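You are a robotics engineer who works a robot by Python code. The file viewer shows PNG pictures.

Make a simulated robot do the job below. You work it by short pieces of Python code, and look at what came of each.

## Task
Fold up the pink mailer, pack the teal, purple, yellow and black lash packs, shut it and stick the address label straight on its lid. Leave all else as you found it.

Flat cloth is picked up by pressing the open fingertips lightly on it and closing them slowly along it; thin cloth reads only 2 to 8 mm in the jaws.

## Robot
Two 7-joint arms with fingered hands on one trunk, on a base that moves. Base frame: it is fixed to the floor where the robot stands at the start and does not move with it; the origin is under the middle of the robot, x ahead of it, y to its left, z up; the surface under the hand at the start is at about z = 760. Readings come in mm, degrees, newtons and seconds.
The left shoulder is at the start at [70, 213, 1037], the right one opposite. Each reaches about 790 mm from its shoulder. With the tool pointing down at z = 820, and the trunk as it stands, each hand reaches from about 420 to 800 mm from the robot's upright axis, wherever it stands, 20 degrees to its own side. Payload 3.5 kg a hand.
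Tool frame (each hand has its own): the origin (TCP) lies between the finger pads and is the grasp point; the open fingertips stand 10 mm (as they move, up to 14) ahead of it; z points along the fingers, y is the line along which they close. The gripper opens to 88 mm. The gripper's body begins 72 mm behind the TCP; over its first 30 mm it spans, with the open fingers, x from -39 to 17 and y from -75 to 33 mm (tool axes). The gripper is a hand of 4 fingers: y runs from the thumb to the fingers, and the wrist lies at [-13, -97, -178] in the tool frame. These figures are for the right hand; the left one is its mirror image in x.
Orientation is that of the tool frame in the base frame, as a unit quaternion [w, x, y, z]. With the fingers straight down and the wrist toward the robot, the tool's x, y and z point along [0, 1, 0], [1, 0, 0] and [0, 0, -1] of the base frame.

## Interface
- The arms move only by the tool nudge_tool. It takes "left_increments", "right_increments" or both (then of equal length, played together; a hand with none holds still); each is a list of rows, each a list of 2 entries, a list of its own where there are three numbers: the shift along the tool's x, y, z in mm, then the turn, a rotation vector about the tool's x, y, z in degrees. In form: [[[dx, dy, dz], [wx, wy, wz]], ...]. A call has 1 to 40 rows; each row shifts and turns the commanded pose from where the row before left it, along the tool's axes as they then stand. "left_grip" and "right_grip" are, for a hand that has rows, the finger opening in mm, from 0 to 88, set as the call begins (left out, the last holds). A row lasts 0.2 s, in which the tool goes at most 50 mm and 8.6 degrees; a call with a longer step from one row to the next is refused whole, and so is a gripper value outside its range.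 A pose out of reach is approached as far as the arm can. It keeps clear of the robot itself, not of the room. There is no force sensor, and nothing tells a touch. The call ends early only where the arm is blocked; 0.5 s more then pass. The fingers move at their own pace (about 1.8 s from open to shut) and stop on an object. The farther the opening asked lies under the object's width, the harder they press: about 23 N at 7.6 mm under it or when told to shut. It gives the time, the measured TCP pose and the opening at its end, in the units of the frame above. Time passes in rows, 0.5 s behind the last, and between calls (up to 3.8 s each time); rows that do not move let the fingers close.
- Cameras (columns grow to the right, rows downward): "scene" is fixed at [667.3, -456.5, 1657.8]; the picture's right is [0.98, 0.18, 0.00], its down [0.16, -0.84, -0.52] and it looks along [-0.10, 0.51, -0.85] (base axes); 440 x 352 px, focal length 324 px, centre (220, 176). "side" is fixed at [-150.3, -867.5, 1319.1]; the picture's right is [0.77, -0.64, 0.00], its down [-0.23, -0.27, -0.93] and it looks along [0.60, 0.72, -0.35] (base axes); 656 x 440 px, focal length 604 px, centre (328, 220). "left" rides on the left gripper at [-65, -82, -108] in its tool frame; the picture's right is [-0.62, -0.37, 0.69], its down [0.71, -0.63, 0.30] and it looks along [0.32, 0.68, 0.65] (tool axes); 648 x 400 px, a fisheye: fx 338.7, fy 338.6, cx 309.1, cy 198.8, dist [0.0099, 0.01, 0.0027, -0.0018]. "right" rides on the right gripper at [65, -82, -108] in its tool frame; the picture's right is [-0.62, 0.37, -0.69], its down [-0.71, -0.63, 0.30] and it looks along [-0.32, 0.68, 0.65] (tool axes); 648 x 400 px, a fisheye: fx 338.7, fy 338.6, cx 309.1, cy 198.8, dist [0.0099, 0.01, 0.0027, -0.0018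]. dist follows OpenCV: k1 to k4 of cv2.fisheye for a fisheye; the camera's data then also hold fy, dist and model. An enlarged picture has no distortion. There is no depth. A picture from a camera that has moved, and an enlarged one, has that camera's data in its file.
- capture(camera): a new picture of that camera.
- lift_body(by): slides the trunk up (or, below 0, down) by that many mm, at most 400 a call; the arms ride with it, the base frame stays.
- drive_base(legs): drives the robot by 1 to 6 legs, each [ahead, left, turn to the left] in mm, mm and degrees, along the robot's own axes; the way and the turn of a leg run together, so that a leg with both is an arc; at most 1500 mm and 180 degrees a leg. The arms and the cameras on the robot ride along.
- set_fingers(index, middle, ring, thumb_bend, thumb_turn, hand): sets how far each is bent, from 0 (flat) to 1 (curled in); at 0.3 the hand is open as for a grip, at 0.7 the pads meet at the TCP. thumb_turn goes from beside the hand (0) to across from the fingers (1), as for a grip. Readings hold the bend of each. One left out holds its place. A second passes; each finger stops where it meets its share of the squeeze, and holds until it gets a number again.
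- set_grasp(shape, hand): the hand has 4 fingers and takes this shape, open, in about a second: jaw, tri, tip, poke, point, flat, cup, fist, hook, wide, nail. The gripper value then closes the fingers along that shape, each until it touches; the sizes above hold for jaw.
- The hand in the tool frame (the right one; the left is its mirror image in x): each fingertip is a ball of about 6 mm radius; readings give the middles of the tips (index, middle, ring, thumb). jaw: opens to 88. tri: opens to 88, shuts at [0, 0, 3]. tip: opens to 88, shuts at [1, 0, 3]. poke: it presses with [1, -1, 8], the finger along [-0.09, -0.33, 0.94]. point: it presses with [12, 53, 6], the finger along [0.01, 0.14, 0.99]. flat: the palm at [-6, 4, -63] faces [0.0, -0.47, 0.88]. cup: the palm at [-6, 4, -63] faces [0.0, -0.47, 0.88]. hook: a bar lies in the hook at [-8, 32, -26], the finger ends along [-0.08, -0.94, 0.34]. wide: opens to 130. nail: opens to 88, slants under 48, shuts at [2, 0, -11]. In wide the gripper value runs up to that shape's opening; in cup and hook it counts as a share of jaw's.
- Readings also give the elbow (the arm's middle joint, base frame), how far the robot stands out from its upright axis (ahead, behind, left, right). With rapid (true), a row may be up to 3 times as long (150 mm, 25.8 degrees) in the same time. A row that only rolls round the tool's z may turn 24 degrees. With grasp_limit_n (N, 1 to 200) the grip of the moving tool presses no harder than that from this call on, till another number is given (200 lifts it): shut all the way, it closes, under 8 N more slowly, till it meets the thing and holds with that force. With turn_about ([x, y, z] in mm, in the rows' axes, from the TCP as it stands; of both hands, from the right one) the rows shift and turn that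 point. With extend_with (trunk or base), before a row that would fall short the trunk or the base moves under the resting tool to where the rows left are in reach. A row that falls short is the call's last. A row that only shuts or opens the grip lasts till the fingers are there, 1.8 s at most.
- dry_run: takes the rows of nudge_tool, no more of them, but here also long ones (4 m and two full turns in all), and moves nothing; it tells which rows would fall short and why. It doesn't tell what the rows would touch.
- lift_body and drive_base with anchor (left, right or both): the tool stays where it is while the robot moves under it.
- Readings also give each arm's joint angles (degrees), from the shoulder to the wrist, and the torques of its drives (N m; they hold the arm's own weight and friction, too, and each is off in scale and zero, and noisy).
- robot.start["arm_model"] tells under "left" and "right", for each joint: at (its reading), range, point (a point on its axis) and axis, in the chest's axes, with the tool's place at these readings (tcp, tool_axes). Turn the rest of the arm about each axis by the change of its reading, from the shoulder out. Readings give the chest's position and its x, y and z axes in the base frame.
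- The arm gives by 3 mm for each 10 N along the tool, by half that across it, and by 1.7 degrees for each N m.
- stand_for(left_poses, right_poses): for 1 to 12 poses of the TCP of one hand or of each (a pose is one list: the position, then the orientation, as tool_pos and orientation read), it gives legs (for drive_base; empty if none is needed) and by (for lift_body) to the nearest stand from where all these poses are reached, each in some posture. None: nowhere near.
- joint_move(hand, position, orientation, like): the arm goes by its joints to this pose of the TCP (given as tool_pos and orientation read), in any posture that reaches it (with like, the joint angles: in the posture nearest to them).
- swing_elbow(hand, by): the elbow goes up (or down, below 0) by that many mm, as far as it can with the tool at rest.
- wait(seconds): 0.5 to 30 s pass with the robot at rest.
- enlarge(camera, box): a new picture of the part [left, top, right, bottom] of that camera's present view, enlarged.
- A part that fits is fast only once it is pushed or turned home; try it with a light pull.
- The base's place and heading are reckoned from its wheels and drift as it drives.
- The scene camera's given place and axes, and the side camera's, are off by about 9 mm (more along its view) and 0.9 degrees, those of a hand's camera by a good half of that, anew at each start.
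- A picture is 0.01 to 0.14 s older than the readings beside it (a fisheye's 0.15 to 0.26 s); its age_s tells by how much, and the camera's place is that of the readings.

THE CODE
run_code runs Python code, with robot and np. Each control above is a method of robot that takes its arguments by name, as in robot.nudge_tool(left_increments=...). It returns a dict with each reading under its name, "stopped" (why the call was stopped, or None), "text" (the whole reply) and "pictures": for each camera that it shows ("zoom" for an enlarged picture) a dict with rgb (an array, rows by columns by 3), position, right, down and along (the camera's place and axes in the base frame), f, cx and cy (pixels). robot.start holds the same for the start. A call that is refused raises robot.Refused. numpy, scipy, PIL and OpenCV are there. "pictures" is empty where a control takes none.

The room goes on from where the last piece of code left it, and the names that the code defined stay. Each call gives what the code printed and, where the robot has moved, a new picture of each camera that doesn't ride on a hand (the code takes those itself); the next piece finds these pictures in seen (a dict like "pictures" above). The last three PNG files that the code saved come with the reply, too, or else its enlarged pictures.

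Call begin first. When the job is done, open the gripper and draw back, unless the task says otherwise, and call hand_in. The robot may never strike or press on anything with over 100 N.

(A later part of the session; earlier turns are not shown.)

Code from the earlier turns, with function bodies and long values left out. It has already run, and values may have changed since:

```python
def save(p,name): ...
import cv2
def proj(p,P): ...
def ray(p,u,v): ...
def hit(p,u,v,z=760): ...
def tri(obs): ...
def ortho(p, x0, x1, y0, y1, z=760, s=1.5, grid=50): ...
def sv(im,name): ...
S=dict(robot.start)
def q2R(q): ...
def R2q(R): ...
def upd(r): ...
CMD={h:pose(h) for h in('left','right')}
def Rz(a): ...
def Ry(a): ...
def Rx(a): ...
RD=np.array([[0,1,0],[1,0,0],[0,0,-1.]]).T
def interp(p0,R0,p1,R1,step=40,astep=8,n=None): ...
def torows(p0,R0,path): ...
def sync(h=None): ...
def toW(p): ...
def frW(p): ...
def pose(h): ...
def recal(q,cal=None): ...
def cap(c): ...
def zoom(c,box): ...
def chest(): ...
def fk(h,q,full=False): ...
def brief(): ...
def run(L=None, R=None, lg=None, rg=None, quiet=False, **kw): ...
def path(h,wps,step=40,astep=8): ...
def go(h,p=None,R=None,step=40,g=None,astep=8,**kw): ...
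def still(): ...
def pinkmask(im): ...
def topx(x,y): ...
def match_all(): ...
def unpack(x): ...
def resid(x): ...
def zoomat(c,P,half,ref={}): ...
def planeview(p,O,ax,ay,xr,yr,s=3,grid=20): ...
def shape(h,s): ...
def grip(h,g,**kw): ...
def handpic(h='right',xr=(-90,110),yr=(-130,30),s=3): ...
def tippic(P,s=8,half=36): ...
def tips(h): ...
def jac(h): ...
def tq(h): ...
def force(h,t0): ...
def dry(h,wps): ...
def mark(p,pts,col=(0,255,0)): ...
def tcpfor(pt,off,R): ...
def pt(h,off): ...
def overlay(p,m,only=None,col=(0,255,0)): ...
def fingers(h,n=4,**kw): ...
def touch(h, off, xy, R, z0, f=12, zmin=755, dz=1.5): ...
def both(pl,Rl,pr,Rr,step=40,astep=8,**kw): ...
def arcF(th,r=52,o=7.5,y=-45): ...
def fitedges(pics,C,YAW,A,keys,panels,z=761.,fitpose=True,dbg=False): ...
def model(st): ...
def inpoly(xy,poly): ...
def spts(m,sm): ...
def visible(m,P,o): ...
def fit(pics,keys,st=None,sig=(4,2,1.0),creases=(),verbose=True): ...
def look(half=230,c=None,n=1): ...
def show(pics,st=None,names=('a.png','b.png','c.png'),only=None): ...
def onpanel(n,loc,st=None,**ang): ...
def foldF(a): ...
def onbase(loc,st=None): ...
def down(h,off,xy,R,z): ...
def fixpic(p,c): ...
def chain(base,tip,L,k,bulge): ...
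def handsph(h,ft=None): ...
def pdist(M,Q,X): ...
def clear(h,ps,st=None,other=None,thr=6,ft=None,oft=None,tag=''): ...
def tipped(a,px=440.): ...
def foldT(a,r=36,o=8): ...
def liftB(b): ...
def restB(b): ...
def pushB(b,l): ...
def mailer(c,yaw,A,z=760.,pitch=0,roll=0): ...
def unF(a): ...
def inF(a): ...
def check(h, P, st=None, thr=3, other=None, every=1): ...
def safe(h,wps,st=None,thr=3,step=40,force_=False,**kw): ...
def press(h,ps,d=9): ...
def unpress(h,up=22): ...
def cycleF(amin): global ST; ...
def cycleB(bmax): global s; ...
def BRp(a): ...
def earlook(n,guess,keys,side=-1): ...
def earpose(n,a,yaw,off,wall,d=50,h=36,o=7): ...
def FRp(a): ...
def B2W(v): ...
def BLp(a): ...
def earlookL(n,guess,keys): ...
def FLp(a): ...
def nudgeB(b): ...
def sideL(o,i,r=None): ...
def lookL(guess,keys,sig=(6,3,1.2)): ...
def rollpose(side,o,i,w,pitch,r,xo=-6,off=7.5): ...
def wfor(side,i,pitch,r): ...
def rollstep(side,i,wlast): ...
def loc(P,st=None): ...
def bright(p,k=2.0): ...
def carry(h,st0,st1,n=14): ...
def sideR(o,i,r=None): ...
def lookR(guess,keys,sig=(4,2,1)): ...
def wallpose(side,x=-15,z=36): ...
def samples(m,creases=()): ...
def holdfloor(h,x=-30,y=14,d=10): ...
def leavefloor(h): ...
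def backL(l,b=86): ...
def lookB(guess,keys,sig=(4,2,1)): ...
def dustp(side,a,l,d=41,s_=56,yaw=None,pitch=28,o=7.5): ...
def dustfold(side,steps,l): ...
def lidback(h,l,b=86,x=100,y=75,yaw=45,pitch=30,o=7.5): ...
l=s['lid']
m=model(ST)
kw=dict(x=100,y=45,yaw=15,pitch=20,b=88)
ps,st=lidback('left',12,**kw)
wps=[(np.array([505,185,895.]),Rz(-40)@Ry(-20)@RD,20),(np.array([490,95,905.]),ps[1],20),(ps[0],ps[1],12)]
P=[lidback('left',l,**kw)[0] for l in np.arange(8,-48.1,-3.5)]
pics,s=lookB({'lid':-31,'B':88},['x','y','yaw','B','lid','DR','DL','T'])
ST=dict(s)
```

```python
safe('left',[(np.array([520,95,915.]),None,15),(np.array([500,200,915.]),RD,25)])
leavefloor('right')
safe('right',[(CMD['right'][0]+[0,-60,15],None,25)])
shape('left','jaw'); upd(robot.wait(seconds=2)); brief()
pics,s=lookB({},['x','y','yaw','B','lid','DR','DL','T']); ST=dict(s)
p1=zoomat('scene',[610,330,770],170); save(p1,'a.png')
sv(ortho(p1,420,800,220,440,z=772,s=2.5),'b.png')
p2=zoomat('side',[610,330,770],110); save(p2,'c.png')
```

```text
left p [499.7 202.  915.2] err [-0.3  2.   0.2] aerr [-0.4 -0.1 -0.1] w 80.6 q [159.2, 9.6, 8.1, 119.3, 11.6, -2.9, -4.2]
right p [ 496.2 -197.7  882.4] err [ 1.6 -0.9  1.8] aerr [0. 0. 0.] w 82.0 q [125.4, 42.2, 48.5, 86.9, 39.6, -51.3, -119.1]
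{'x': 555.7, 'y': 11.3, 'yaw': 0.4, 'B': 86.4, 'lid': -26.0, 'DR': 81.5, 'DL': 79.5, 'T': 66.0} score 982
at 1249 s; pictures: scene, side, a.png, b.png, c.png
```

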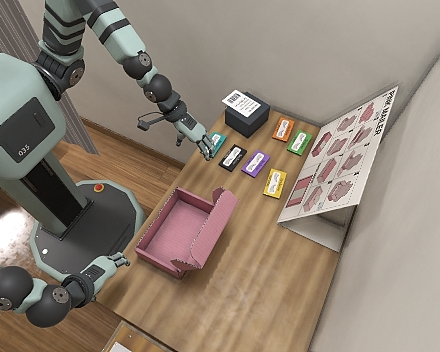

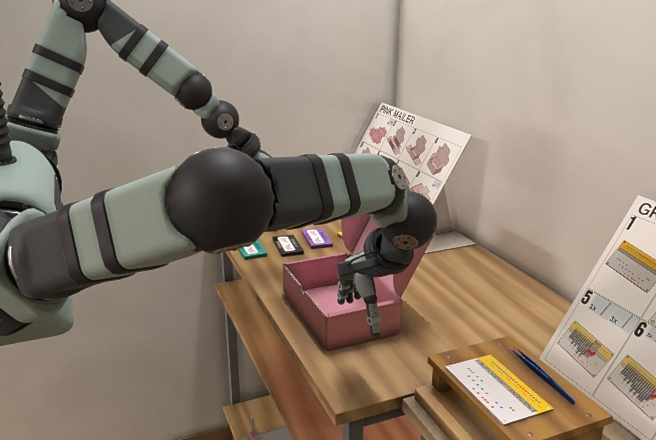

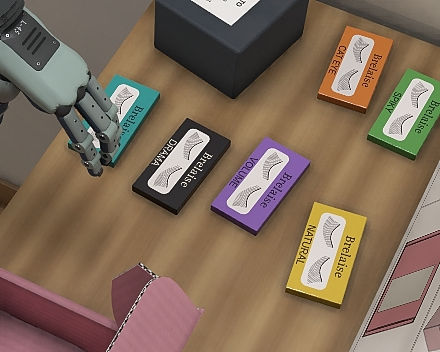

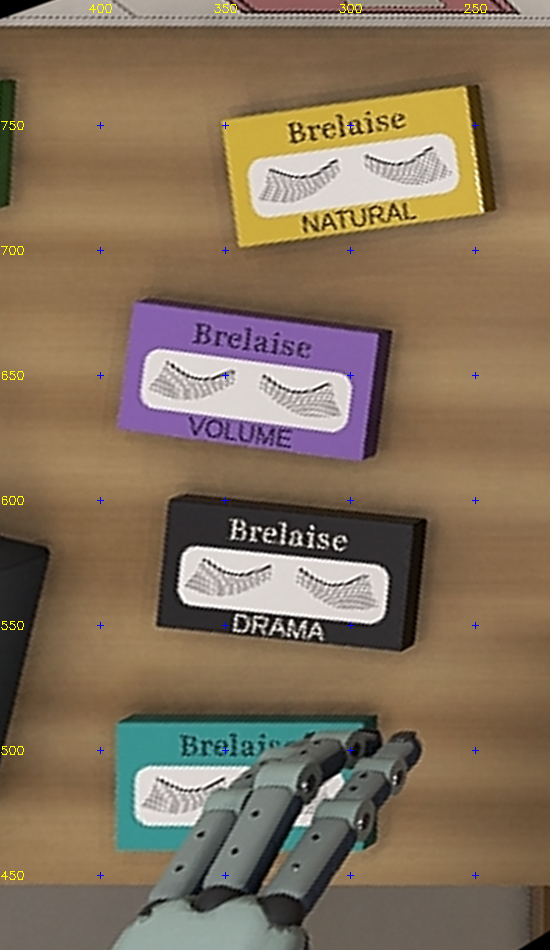

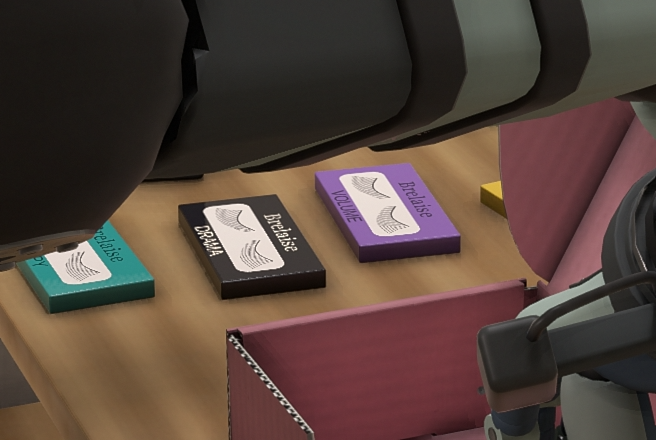

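```python
def o2w(u,v,x1=800,y1=440,s=2.5,z=772): return np.array([x1-v/s,y1-u/s,z])
blk=[(170,498),(418,520),(403,650),(158,626)]; blks=[(276,195),(326,270),(221,281),(178,205)]
pur=[(134,302),(383,331),(366,460),(117,429)]; purs=[(409,163),(460,235),(359,246),(315,172)]
for A,B_ in((blk,blks),(pur,purs)):
    for a,b in zip(A,B_):
        u,v=proj(p1,o2w(*a)); X,e=tri([(p1,u,v),(p2,*b)]); print(X,e)
grip('left',64); upd(robot.wait(seconds=1)); print(S['left_fingertips'],S['left_opening'] if 'left_opening' in S else [k for k in S])
Rb=Rz(-90+ST['yaw'])@RD
for y in(-38,38):
  for z in(14,25):
    clear('left',(onbase([0,y,z]),Rb),tag=str((y,z)),thr=15)
pl=cap('left'); save(pl,'a.png')
```

```text
[599.3 375.6 767. ] [0.19297138270590883, 0.1903688953090842]
[589.9 276.3 767.3] [0.9395584132632012, 0.9391532109189671]
[538.2 281.5 768.2] [0.5998409136961652, 0.5992162545403139]
[548.1 379.9 767.8] [0.1697543628022292, 0.16669881017036503]
[678.4 389.4 767.8] [0.054586510547595994, 0.0452097500660289]
[666.  290.1 767.8] [0.9768231251090005, 0.9764412646085279]
[614.5 296.6 767.8] [0.5635517896151392, 0.5628479699486657]
[627.7 395.7 768.2] [0.29071897571422545, 0.2889507648279718]
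[[-5.7, 37.3, 3.3], [8.1, 38.4, 3.3], [23.2, 38.7, -0.1], [-0.3, -38.4, 2.4]] ['stopped', 'text', 't', 'left_tool_pos', 'left_orientation', 'left_grip_width', 'left_shape', 'left_bend', 'left_fingertips', 'left_joint angles', 'left_joint torques', 'left_elbow', 'right_tool_pos', 'right_orientation', 'right_grip_width', 'right_shape', 'right_bend', 'right_fingertips', 'right_joint angles', 'right_joint torques', 'right_elbow', 'trunk travel left (down, up)', 'robot x, y, heading', 'stands out', 'chest position', 'chest axes', 'pictures', 'arm_model', "right joints allow a turn about the tool's z of", "left joints allow a turn about the tool's z of"]
(-38, 14) left base:idx2 1,mid2 1,th2 2 | FR:mid0 12,mid1 12,idx0 13 | BR:mid0 8,mid1 8,rng0 10 | OR:mid0 10,mid1 10,rng0 12 | SR:mid0 12,rng0 12,rng1 12 | IR:mid0 4,mid1 4,rng0 6 | table:idx2 4
(-38, 25) left base:idx2 12,mid2 12,th2 13 | FR:mid1 13,idx1 14,mid2 15 | BR:mid1 9,mid0 9,rng0 10 | OR:mid0 10,mid1 10,rng0 12 | SR:mid0 5,mid1 5,rng0 7 | IR:mid0 4,mid1 4,rng0 6 | table:idx2 15
(38, 14) left base:idx2 1,mid2 1,th2 2 | DL:ring 3,wrist 8 | IL:th1 14 | table:idx2 4
(38, 25) left base:idx2 12,mid2 12,th2 13 | DL:ring 4,wrist 13 | IL:th1 14 | table:idx2 15
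at 1254 s; pictures: scene, side, a.png
```

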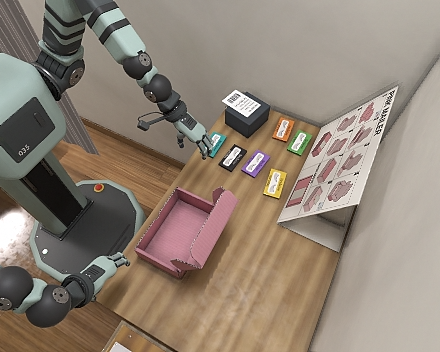

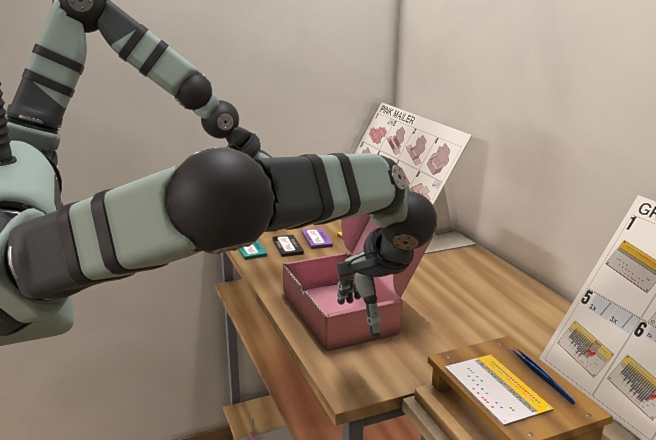

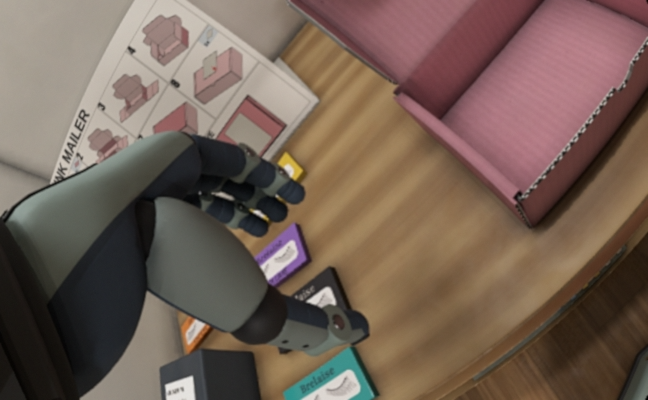

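```python
go('left',[470,300,900],RD,step=25,quiet=True); still()
p1=zoomat('scene',[610,330,770],170)
def rect(c,a,L=100,W=52,z=768):
    R=Rz(a); return np.array([np.r_[c[0],c[1],z]+R@[sx*W/2,sy*L/2,0] for sx,sy in((1,1),(1,-1),(-1,-1),(-1,1))])
def fitrect(p,c,a,L=100,W=52,z=768,free=False):
    from scipy.ndimage import map_coordinates
    from scipy.optimize import minimize
    im=cv2.GaussianBlur(p['rgb'].astype(np.float32),(0,0),0.8)
    def sc(x,e):
        Q=rect(x[:2],x[2],*(x[3:5] if free else (L,W)),z); t=np.linspace(.08,.92,25)[:,None]; tot=0
        for i in range(4):
            A,B=Q[i],Q[(i+1)%4]; d=(B-A)/np.linalg.norm(B-A); n=np.array([-d[1],d[0],0]); P=A+(B-A)*t
            u=proj(p,P+n*e); v=proj(p,P-n*e)
            df=np.stack([map_coordinates(im[...,k],[u[:,1],u[:,0]],order=1)-map_coordinates(im[...,k],[v[:,1],v[:,0]],order=1) for k in range(3)],1)
            tot+=np.minimum(np.linalg.norm(df,axis=1),90).mean()
        return -tot
    x=np.r_[c[0],c[1],a,L,W] if free else np.r_[c[0],c[1],a]
    for e in(1.5,0.7):
        x=minimize(lambda x:sc(x,e),x,method='Nelder-Mead',options=dict(initial_simplex=np.vstack([x,x+np.eye(len(x))*e]),xatol=.05,fatol=.05)).x
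    return np.round(x,1)
PK={'teal':(484,347,0),'black':(569,328,5),'purple':(646.6,343,7),'yellow':(732.5,303,-8)}
im=ortho(p1,420,800,220,440,z=768,s=2.5)
for k,v in PK.items():
    print(k,fitrect(p1,v[:2],v[2],free=True)); PK[k]=fitrect(p1,v[:2],v[2]); print(PK[k])
    for P in rect(PK[k][:2],PK[k][2]): cv2.drawMarker(im,(int(round((440-P[1])*2.5)),int(round((800-P[0])*2.5))),(0,255,0),cv2.MARKER_CROSS,8,1)
sv(im,'a.png'); pl=cap('left'); sv(mark(pl,np.vstack([rect(v[:2],v[2]) for v in PK.values()])),'b.png')
```

```text
teal [483.9 347.   -0.1  99.3  51.6]
[483.8 347.2  -0.1]
black [570.1 326.2  -5.9 104.3  54.5]
[578.7 323.2  -5.7]
purple [652.  343.   -7.5  99.3  41.1]
[646.7 343.9  -7.5]
yellow [738.2 302.4   8.1  99.   41.4]
[738.5 300.8  -0.6]
at 1260 s; pictures: scene, side, a.png, b.png
```

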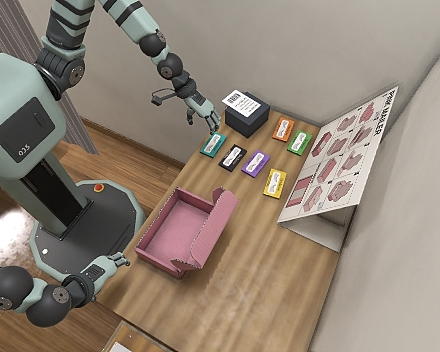

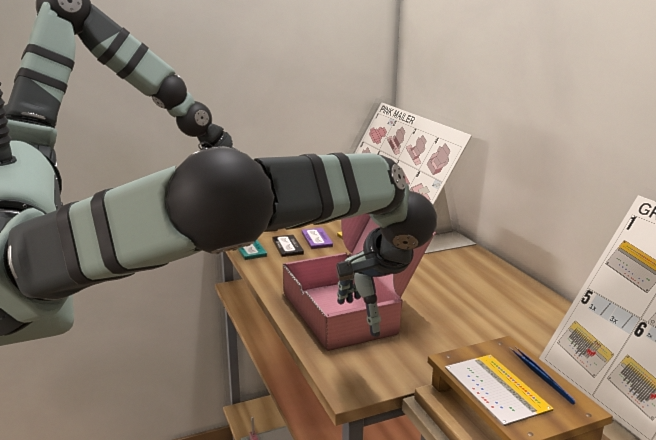

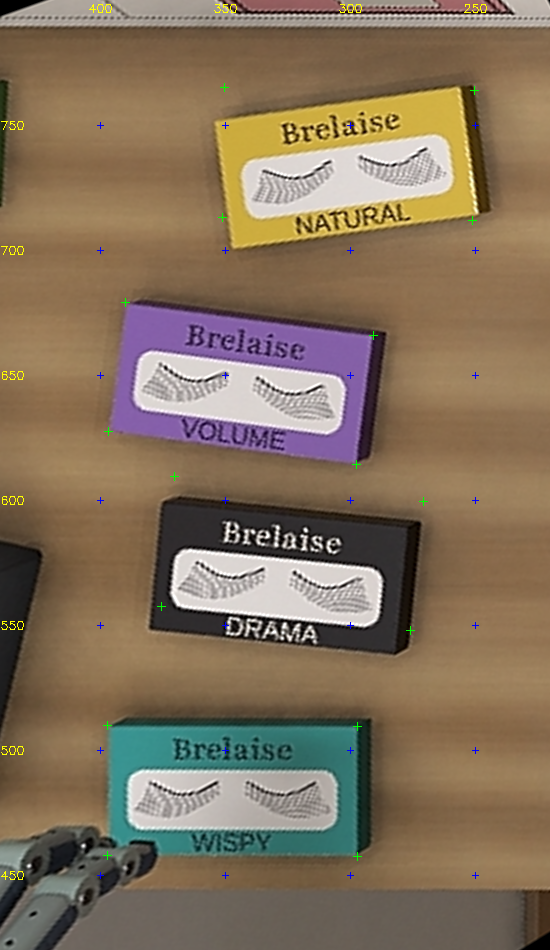

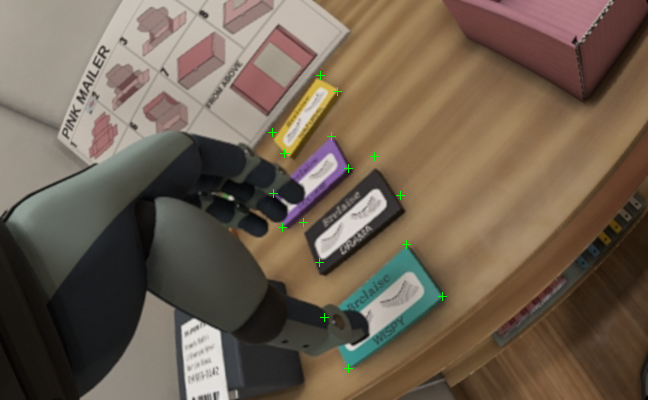

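```python
PK={'teal':(484,347,0),'black':(569,328.3,-5.8),'purple':(646.6,343.5,-7.3),'yellow':(733,303,8.1)}
for k,v in PK.items(): PK[k]=fitrect(p1,v[:2],v[2],L=99.5,W=51.8); print(k,PK[k])
OFF=-12
def pickpose(k,z=770.5):
    x,y,a=PK[k]; R=Rz(a)@RD
    return np.array([x,y,z])+R@[OFF,0,0],R
for k in PK: 
    q=pickpose(k); dry('left',[(q[0]+[0,0,60],q[1]),q])
q=pickpose('teal')
go('left',q[0]+[0,0,25],q[1],step=20,quiet=True); still(); sync('left')
go('left',q[0]+[0,0,8],q[1],step=8,quiet=True); still(); brief(); print(tips('left'))
pl=cap('left'); save(pl,'a.png'); save(zoomat('scene',q[0],90),'b.png'); save(zoomat('side',q[0],60),'c.png')
```

```text
teal [483.9 347.   -0.1]
black [571.2 328.5  -5.4]
purple [646.7 343.7  -7.5]
yellow [733.1 301.5   8.1]
every row is in reach
left fingertips at the last pose, as now bent (base frame): [[555.0, 188.0, 766.0], [560.0, 201.0, 766.0], [565.0, 214.0, 769.0], [485.0, 215.0, 767.0]]
every row is in reach
left fingertips at the last pose, as now bent (base frame): [[630.0, 142.0, 767.0], [637.0, 155.0, 766.0], [643.0, 167.0, 769.0], [563.0, 175.0, 767.0]]
every row is in reach
left fingertips at the last pose, as now bent (base frame): [[706.0, 134.0, 767.0], [713.0, 146.0, 767.0], [719.0, 158.0, 770.0], [640.0, 169.0, 767.0]]
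every row is in reach
left fingertips at the last pose, as now bent (base frame): [[784.0, 76.0, 767.0], [787.0, 90.0, 767.0], [790.0, 104.0, 770.0], [710.0, 93.0, 768.0]]
left p [483.5 334.2 777.9] err [-0.4 -0.8 -0.6] aerr [ 0.1 -0.2  0.1] w 61.7 q [141.8, 30.8, -7.6, 116.3, 0.0, 14.0, -31.8]
right p [ 495.8 -196.3  881.8] err [1.2 0.5 1.2] aerr [0. 0. 0.] w 82.0 q [125.3, 42.2, 48.5, 87.0, 39.5, -51.1, -119.1]
[[520.8 328.5 774.7]
 [521.9 342.3 774.8]
 [522.2 357.4 778.2]
 [445.1 333.9 775.3]]
at 1267 s; pictures: scene, side, a.png, b.png, c.png
```

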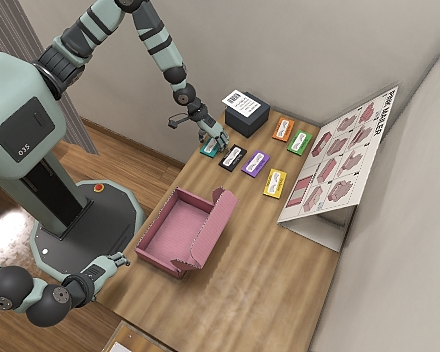

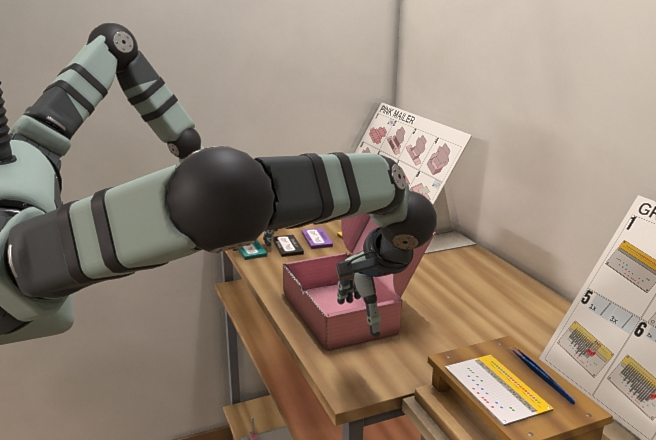

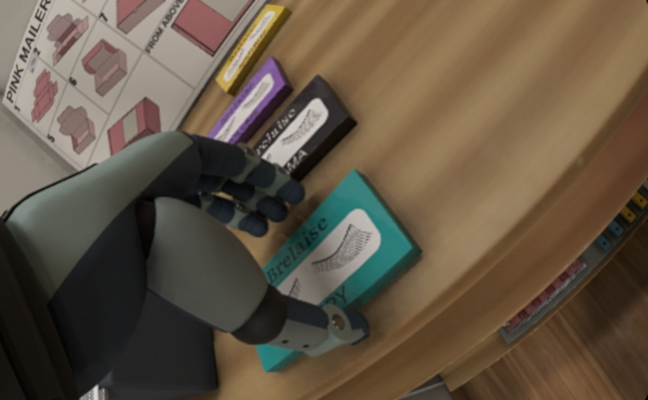

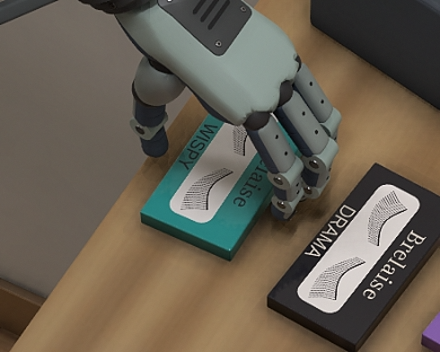

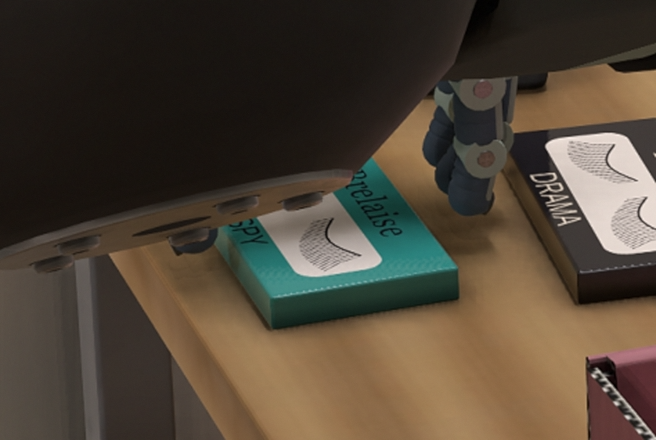

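```python
go('left',q[0],q[1],step=4,quiet=True); print(tips('left')[:,2])
grip('left',0,grasp_limit_n=8); upd(robot.wait(seconds=1.0)); print(S['left_grip_width'],S['left_fingertips'])
go('left',q[0]+[0,0,24],q[1],step=6,quiet=True); still(); print(S['left_grip_width'],S['left_fingertips'])
pl=cap('left'); save(pl,'a.png'); save(zoomat('scene',q[0],90),'b.png'); save(zoomat('side',q[0]+[0,0,15],60),'c.png')
```

```text
[766.8 766.8 770.3 767.3]
45.9 [[-4.9, 27.7, 3.4], [10.1, 29.4, 3.7], [23.1, 27.5, -0.9], [-0.1, -32.3, 2.1]]
45.9 [[-4.9, 27.7, 3.4], [10.1, 29.4, 3.7], [23.1, 27.5, -0.9], [-0.1, -32.3, 2.1]]
at 1275 s; pictures: scene, side, a.png, b.png, c.png
```

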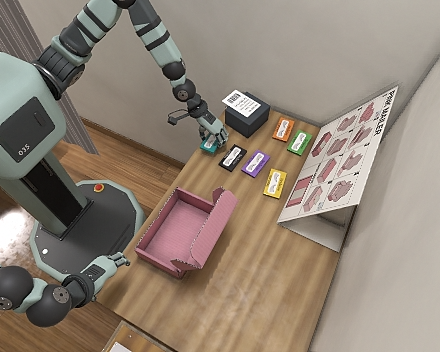

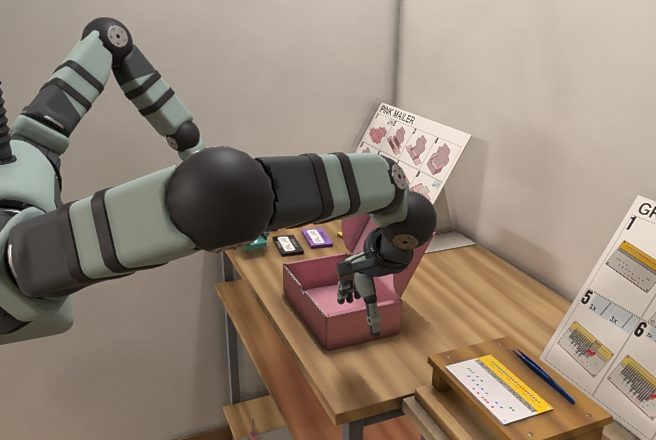

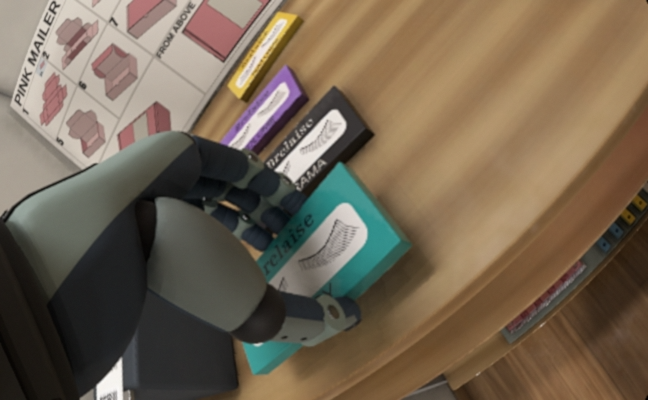

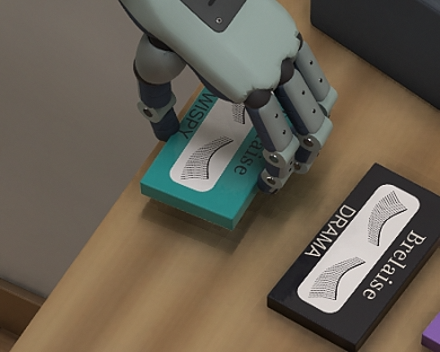

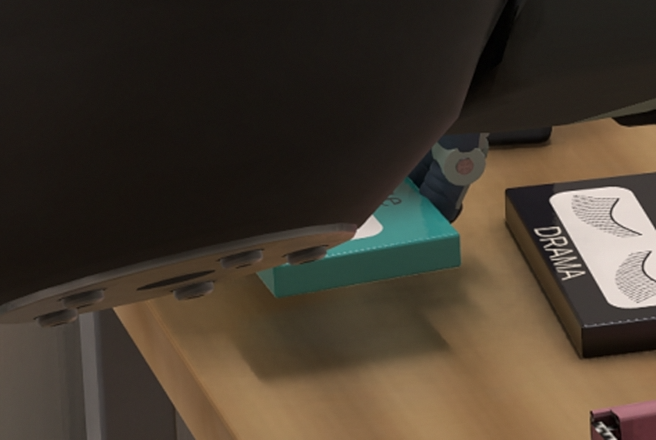

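```python
def placepose(y,z,x=3):
    R=Rz(-90+ST['yaw'])@RD; p=onbase([x+OFF,y,0]); p[2]=z
    return p,R
def tobox(y,z):
    p,R=placepose(y,z); p0,R0=CMD['left']
    wps=[(np.r_[p0[:2],850],None,14),(np.array([520,235,865.]),R,22),(np.array([518,p[1]+25,862.]),R,22),(np.r_[p[0]-4,p[1],852],R,14),(p+[0,0,30],R,14),(p+[0,0,8],R,10)]
    safe('left',wps,thr=0); still(); brief()
    return p,R
p,R=tobox(-32,773.3)
pl=cap('left'); save(pl,'a.png'); save(zoomat('scene',onbase([0,0,40]),130),'b.png')
```

```text
left p [547.1 -20.3 779.2] err [ 0.2  0.4 -2.1] aerr [ 0.5 -0.2  0. ] w 45.9 q [111.9, -1.3, 21.7, 66.1, -21.3, -38.6, -66.6]
right p [ 496.9 -197.9  880.8] err [ 2.3 -1.1  0.2] aerr [0.1 0.  0. ] w 82.0 q [125.6, 42.3, 48.5, 87.1, 39.7, -51.2, -119.1]
at 1286 s; pictures: scene, side, a.png, b.png
```

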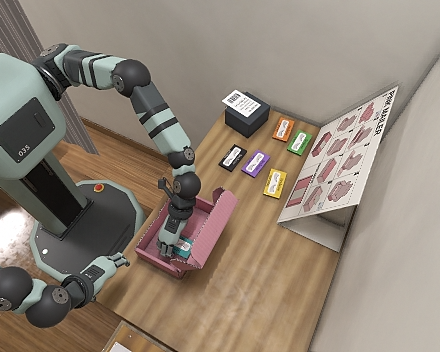

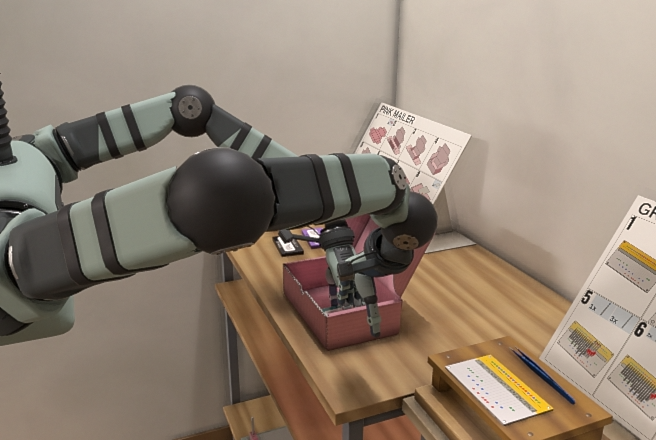

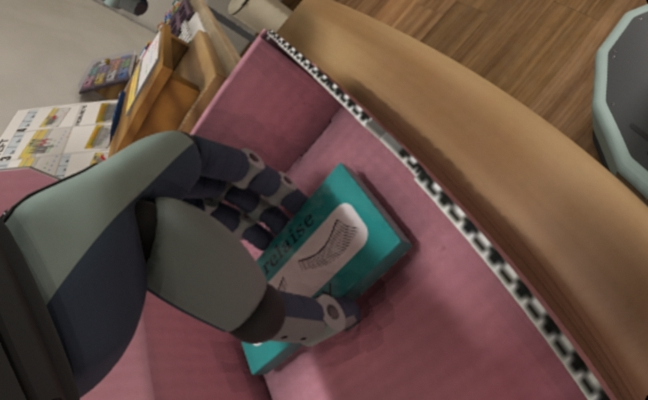

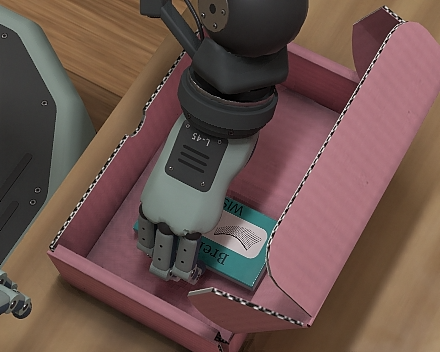

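```python
def setdown(p,R):
    e=pose('left')[0]-CMD['left'][0]
    go('left',p-[0,0,e[2]],R,step=3,quiet=True); print('down at',pose('left')[0],p)
    grip('left',60); upd(robot.wait(seconds=1.0)); print(S['left_grip_width'])
    safe('left',[(p+[0,0,12],R,5),(np.r_[p[0]-4,p[1],852],R,16),(np.array([518,p[1]+25,865.]),R,22),(np.array([520,235,865.]),R,30)],thr=-3)
def overpack(k):
    q=pickpose(k); grip('left',64)
    go('left',q[0]+[0,0,70],q[1],step=25,quiet=True)
    go('left',q[0]+[0,0,25],q[1],step=15,quiet=True); still(); sync('left')
    go('left',q[0]+[0,0,10],q[1],step=8,quiet=True); still(); print(pose('left')[0]-q[0])
    save(cap('left'),'a.png'); save(zoomat('scene',q[0],90),'b.png'); return q
setdown(p,R)
PK['black']=np.array([569.0,328.5,-5.7])
q=overpack('black'); save(zoomat('scene',onbase([0,0,40]),130),'c.png')
```

```text
down at [548.2 -20.7 773.9] [546.9 -20.7 773.3]
59.4
[ 0.3 -1.3 10. ]
at 1304 s; pictures: scene, side, a.png, b.png, c.png
```

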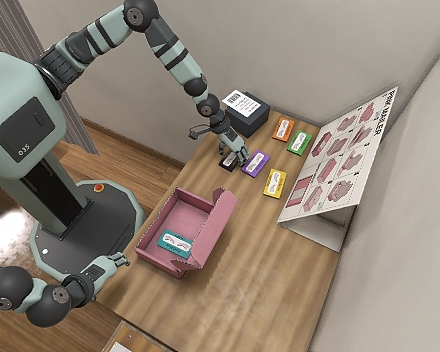

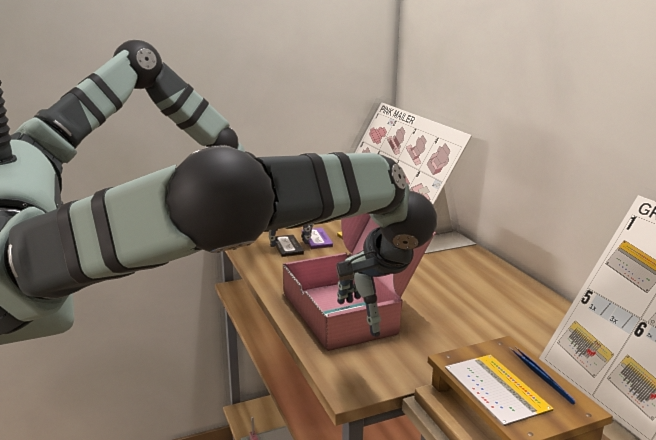

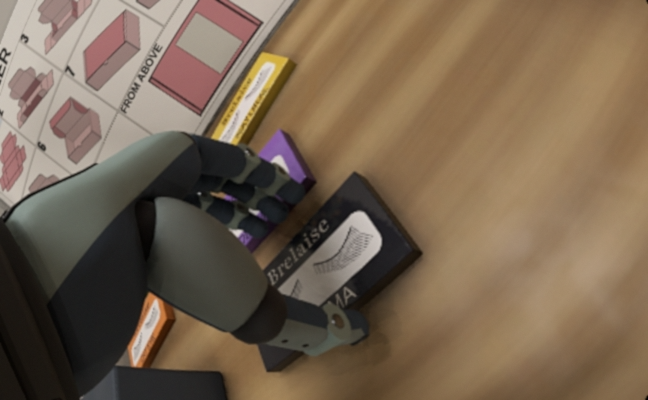

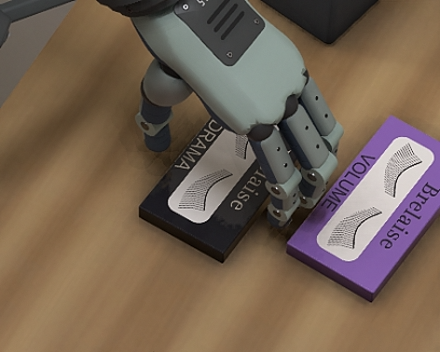

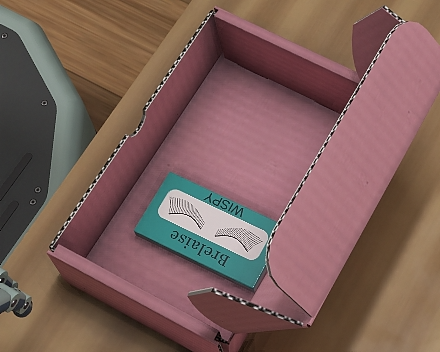

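```python
go('left',CMD['left'][0]+[0,0,30],step=12,quiet=True)
q=pickpose('purple'); go('left',q[0]+[0,0,40],q[1],step=20,quiet=True); still(); sync('left')
go('left',q[0]+[0,0,10],q[1],step=8,quiet=True); still(); print(pose('left')[0]-q[0])
save(cap('left'),'a.png'); save(zoomat('scene',q[0],90),'b.png'); save(zoomat('side',q[0],60),'c.png')
```

```text
[-0.8  1.4  9.3]
at 1311 s; pictures: scene, side, a.png, b.png, c.png
```

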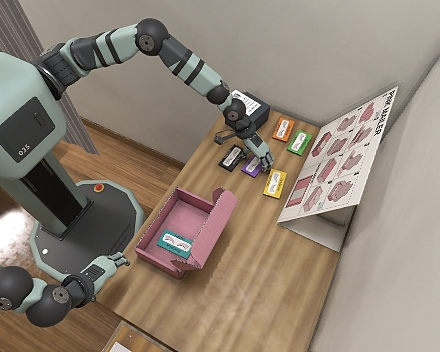

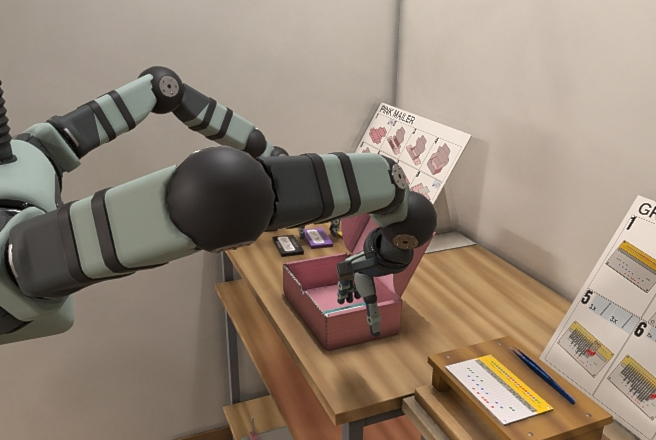

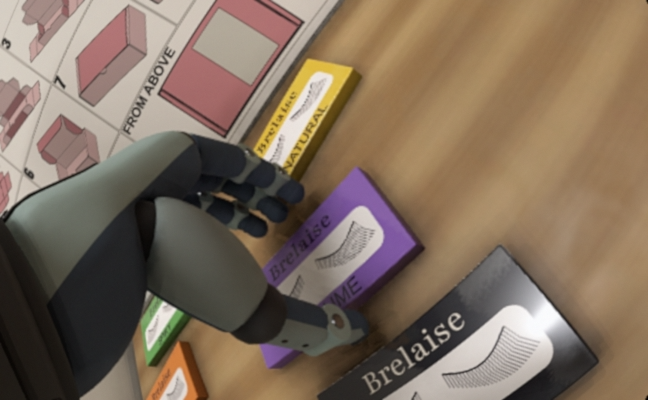

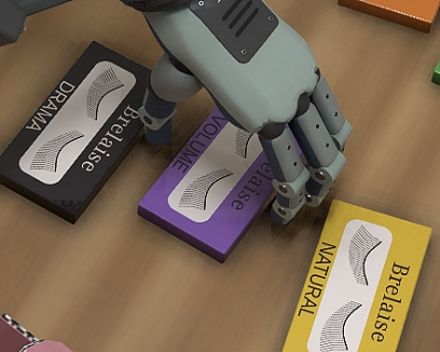

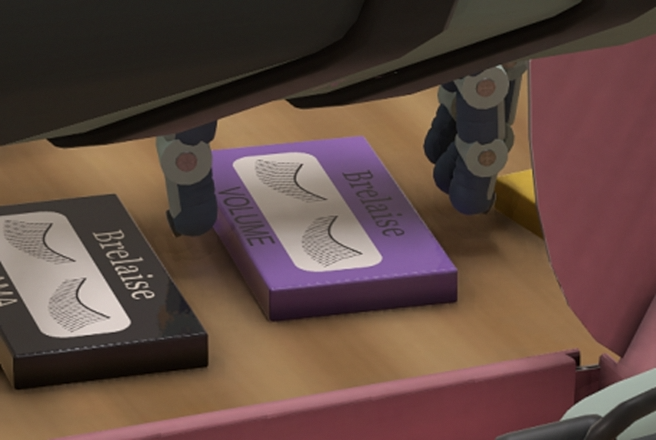

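```python
def take(q):
    e=pose('left')[0]-CMD['left'][0]
    go('left',q[0]-[0,0,e[2]],q[1],step=4,quiet=True); print(tips('left')[:,2])
    grip('left',0,grasp_limit_n=8); upd(robot.wait(seconds=1.0)); print(S['left_grip_width'],S['left_fingertips'])
    go('left',q[0]+[0,0,24],q[1],step=6,quiet=True); still(); w=S['left_grip_width']; print(w)
    assert 42<w<54
take(q); save(cap('left'),'c.png')
p,R=tobox(40,773.3)
pl=cap('left'); save(pl,'a.png'); save(zoomat('scene',onbase([0,0,40]),130),'b.png')
```

```text
[768.1 768.6 770.4 769. ]
46.9 [[-4.7, 27.7, 2.5], [9.4, 28.2, 2.7], [23.4, 28.2, 0.4], [0.3, -30.3, 2.9]]
46.9
left p [546.9  51.7 781.4] err [0.5 0.4 0.1] aerr [ 0.  -0.1  0.2] w 46.5 q [114.5, 5.7, 14.9, 70.9, -27.8, -39.8, -69.7]
right p [ 494.9 -196.3  882.7] err [0.3 0.5 2.1] aerr [0. 0. 0.] w 82.0 q [125.5, 42.3, 48.5, 87.2, 39.6, -51.1, -119.1]
at 1328 s; pictures: scene, side, c.png, a.png, b.png
```

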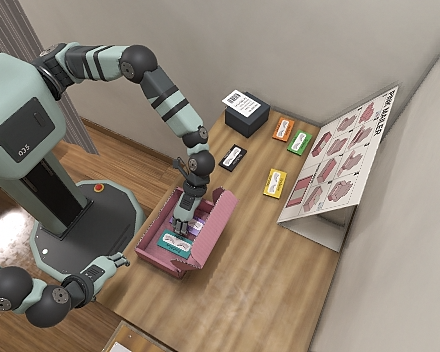

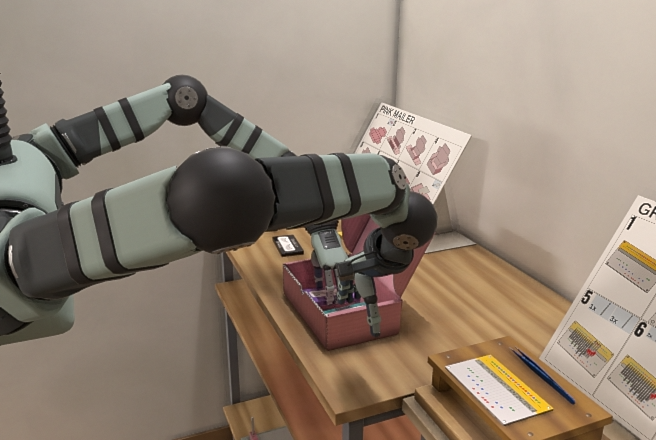

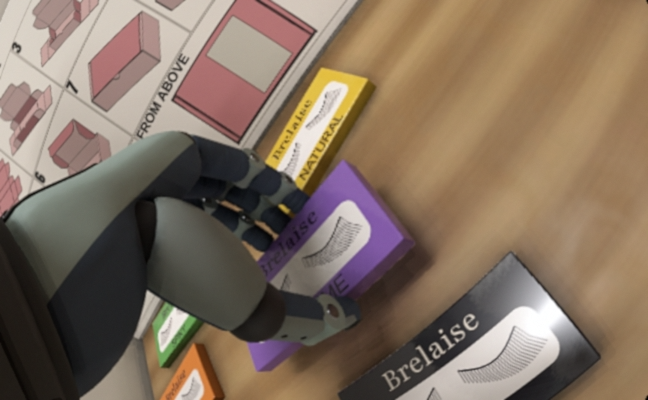

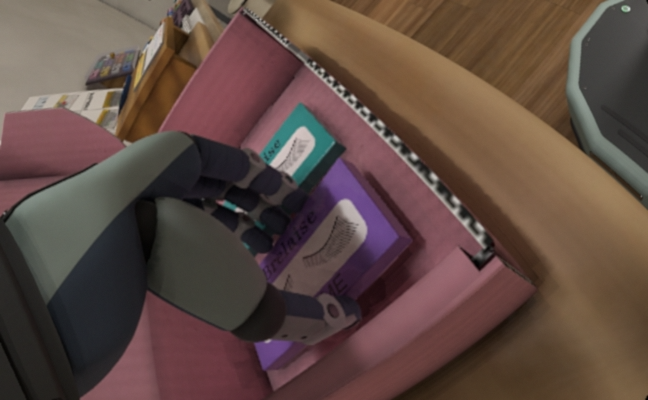

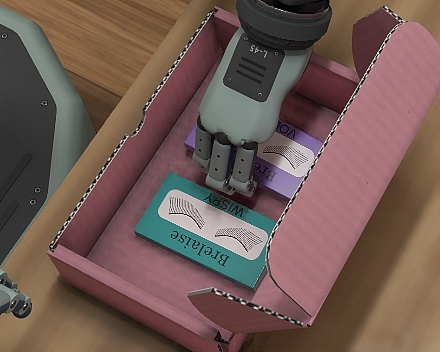

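```python
setdown(p,R)
PK['yellow']=np.array([733.0,303.0,8.1])
go('left',[600,290,860],Rz(-10)@RD,step=25,quiet=True)
q=overpack('yellow'); save(zoomat('scene',onbase([0,0,40]),130),'c.png')
```

```text
down at [546.8  52.2 773.7] [546.4  51.3 773.3]
60.3
[ 1.   1.1 11.2]
at 1349 s; pictures: scene, side, a.png, b.png, c.png
```

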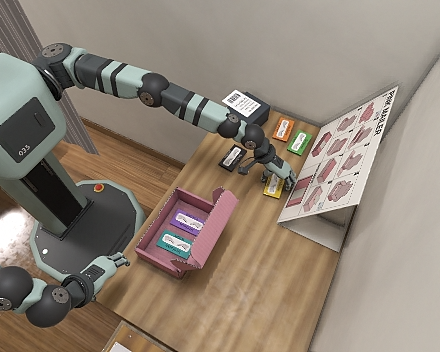

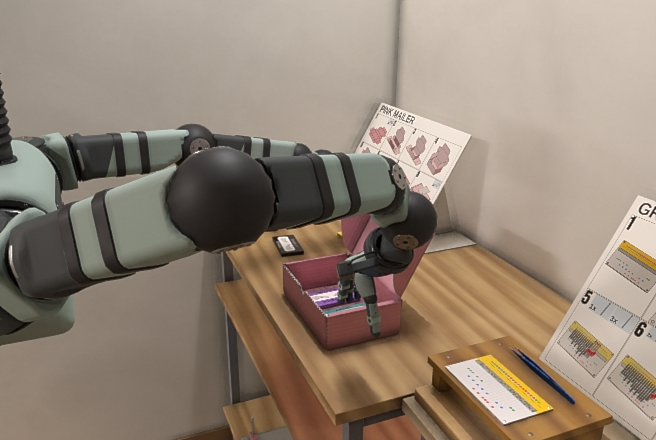

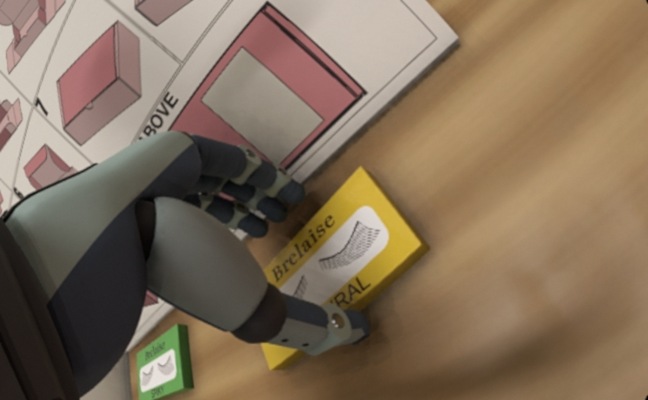

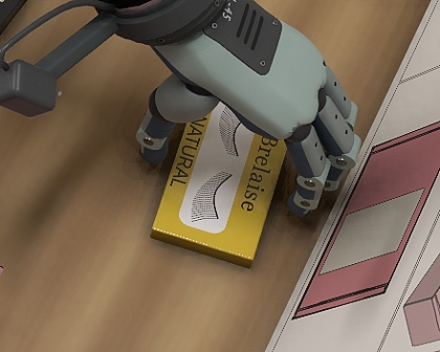

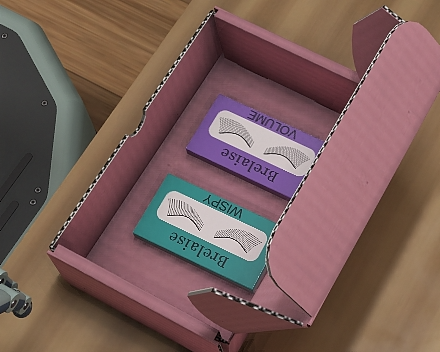

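```python
take(q); cardpic=cap('left'); save(cardpic,'c.png')
go('left',np.r_[q[0][:2]-[25,0],830],step=14,quiet=True); go('left',[620,290,850],Rz(-10)@RD,step=22,quiet=True)
p,R=tobox(-32,783.8)
pl=cap('left'); save(pl,'a.png'); save(zoomat('scene',onbase([0,0,40]),130),'b.png')
```

```text
[766.6 766.7 768.9 766.1]
46.7 [[-4.2, 28.4, 3.1], [9.6, 27.9, 3.0], [23.3, 27.4, -0.4], [-0.5, -32.3, 3.4]]
46.7
left p [550.4 -21.6 790.9] err [ 3.4 -0.9 -0.9] aerr [ 0.1 -0.1  0.2] w 47.0 q [113.2, -2.2, 19.2, 65.5, -25.5, -38.9, -62.9]
right p [ 496.7 -197.2  881.7] err [ 2.1 -0.4  1.1] aerr [0.1 0.  0. ] w 82.0 q [125.5, 42.3, 48.5, 87.2, 39.6, -51.1, -119.1]
at 1369 s; pictures: scene, side, c.png, a.png, b.png
```

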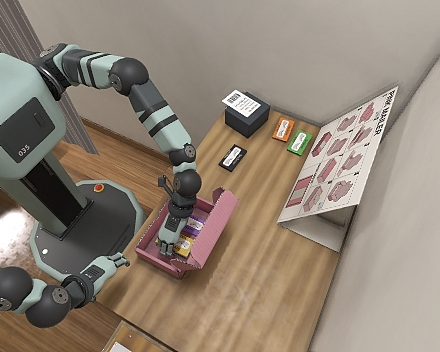

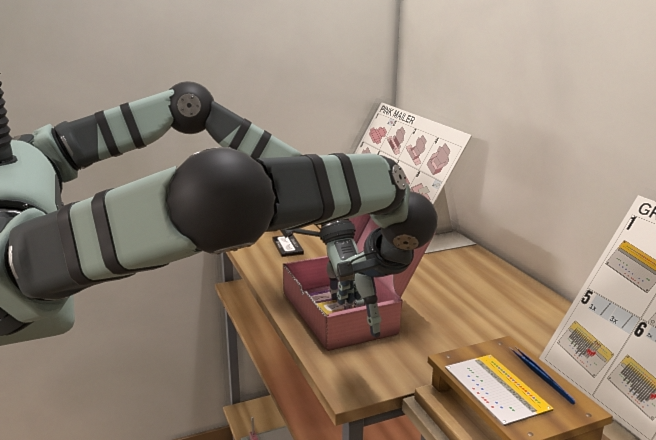

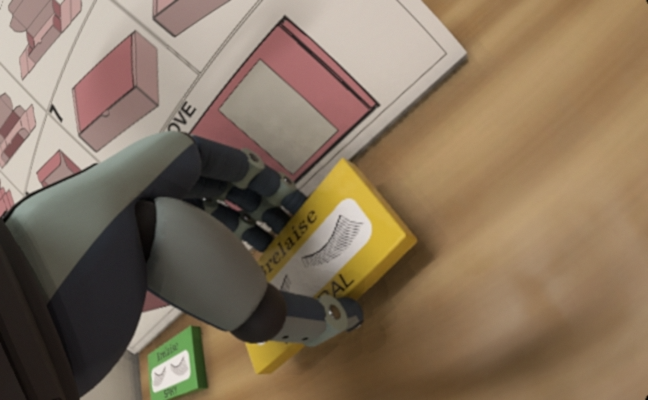

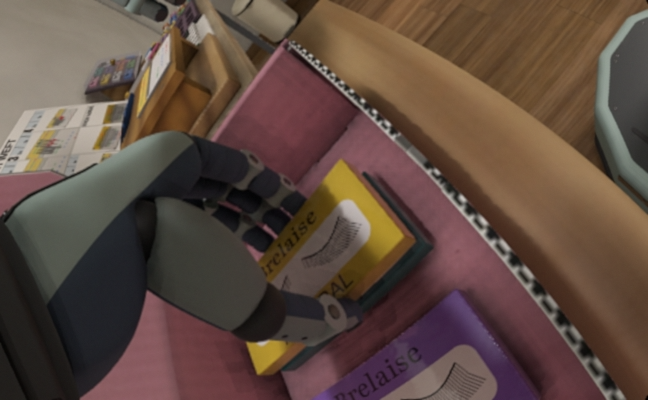

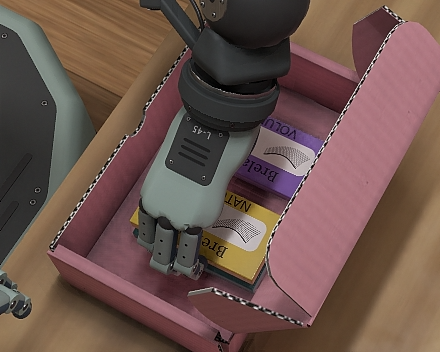

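```python
setdown(p-[2,-1,0],R)
q=overpack('black'); save(zoomat('scene',onbase([0,0,40]),130),'c.png')
```

```text
down at [546.8 -18.9 783.1] [544.9 -19.7 783.8]
62.0
[ 1.   0.3 11.1]
at 1386 s; pictures: scene, side, a.png, b.png, c.png
```

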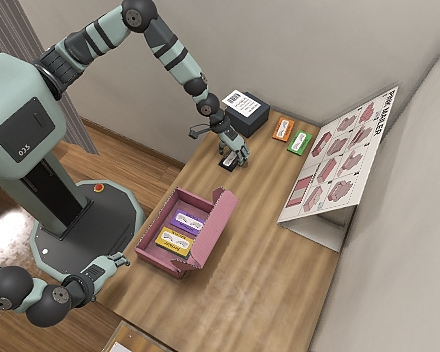

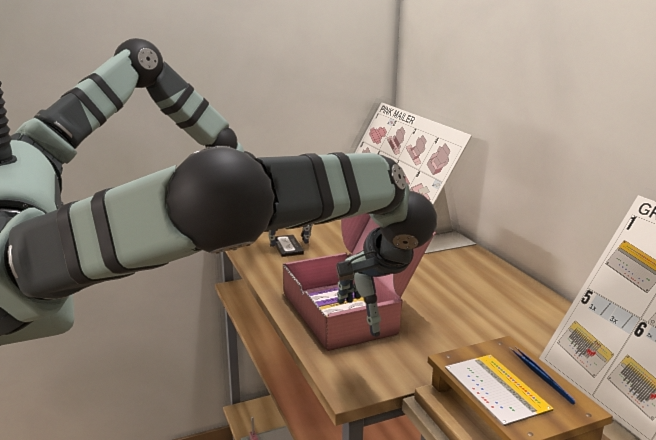

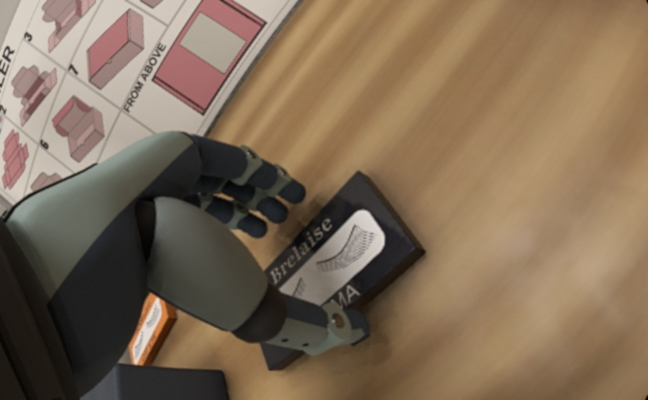

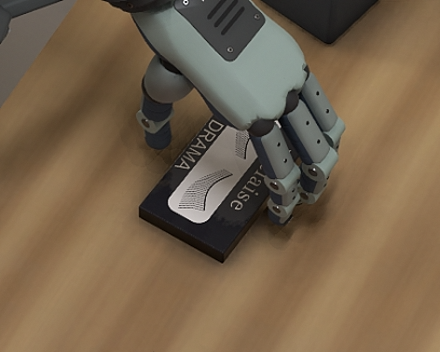

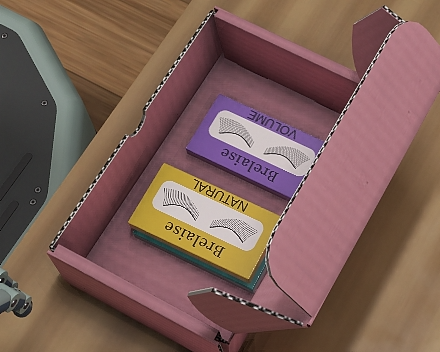

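```python
take(q)
p,R=tobox(40,783.8)
save(cap('left'),'a.png')
setdown(p,R); still()
pics,s=lookB({},['x','y','yaw','B','F','lid','DR','DL','T']); ST=dict(s); save(zoomat('scene',onbase([0,0,40]),130),'b.png'); show(pics[:1],s,names=['c.png'])
```

```text
[766.  767.  770.  767.7]
46.2 [[-4.6, 27.8, 3.3], [10.6, 26.9, 3.5], [23.4, 27.9, -0.8], [-0.9, -32.0, 3.1]]
46.2
left p [547.3  52.4 793.6] err [0.9 1.1 1.8] aerr [ 0.1 -0.2 -0.2] w 0.0 q [116.5, 6.1, 15.2, 72.1, -27.4, -40.5, -69.6]
right p [ 495.7 -198.1  883.1] err [ 1.1 -1.3  2.5] aerr [0. 0. 0.] w 82.0 q [125.7, 42.3, 48.5, 87.1, 39.7, -51.3, -119.1]
down at [546.2  52.6 784. ] [546.4  51.3 783.8]
59.0
{'x': 555.8, 'y': 11.0, 'yaw': 0.5, 'B': 86.4, 'F': 89.0, 'lid': -26.0, 'DR': 81.4, 'DL': 78.8, 'T': 67.1} score 1021
at 1412 s; pictures: scene, side, a.png, b.png, c.png
```

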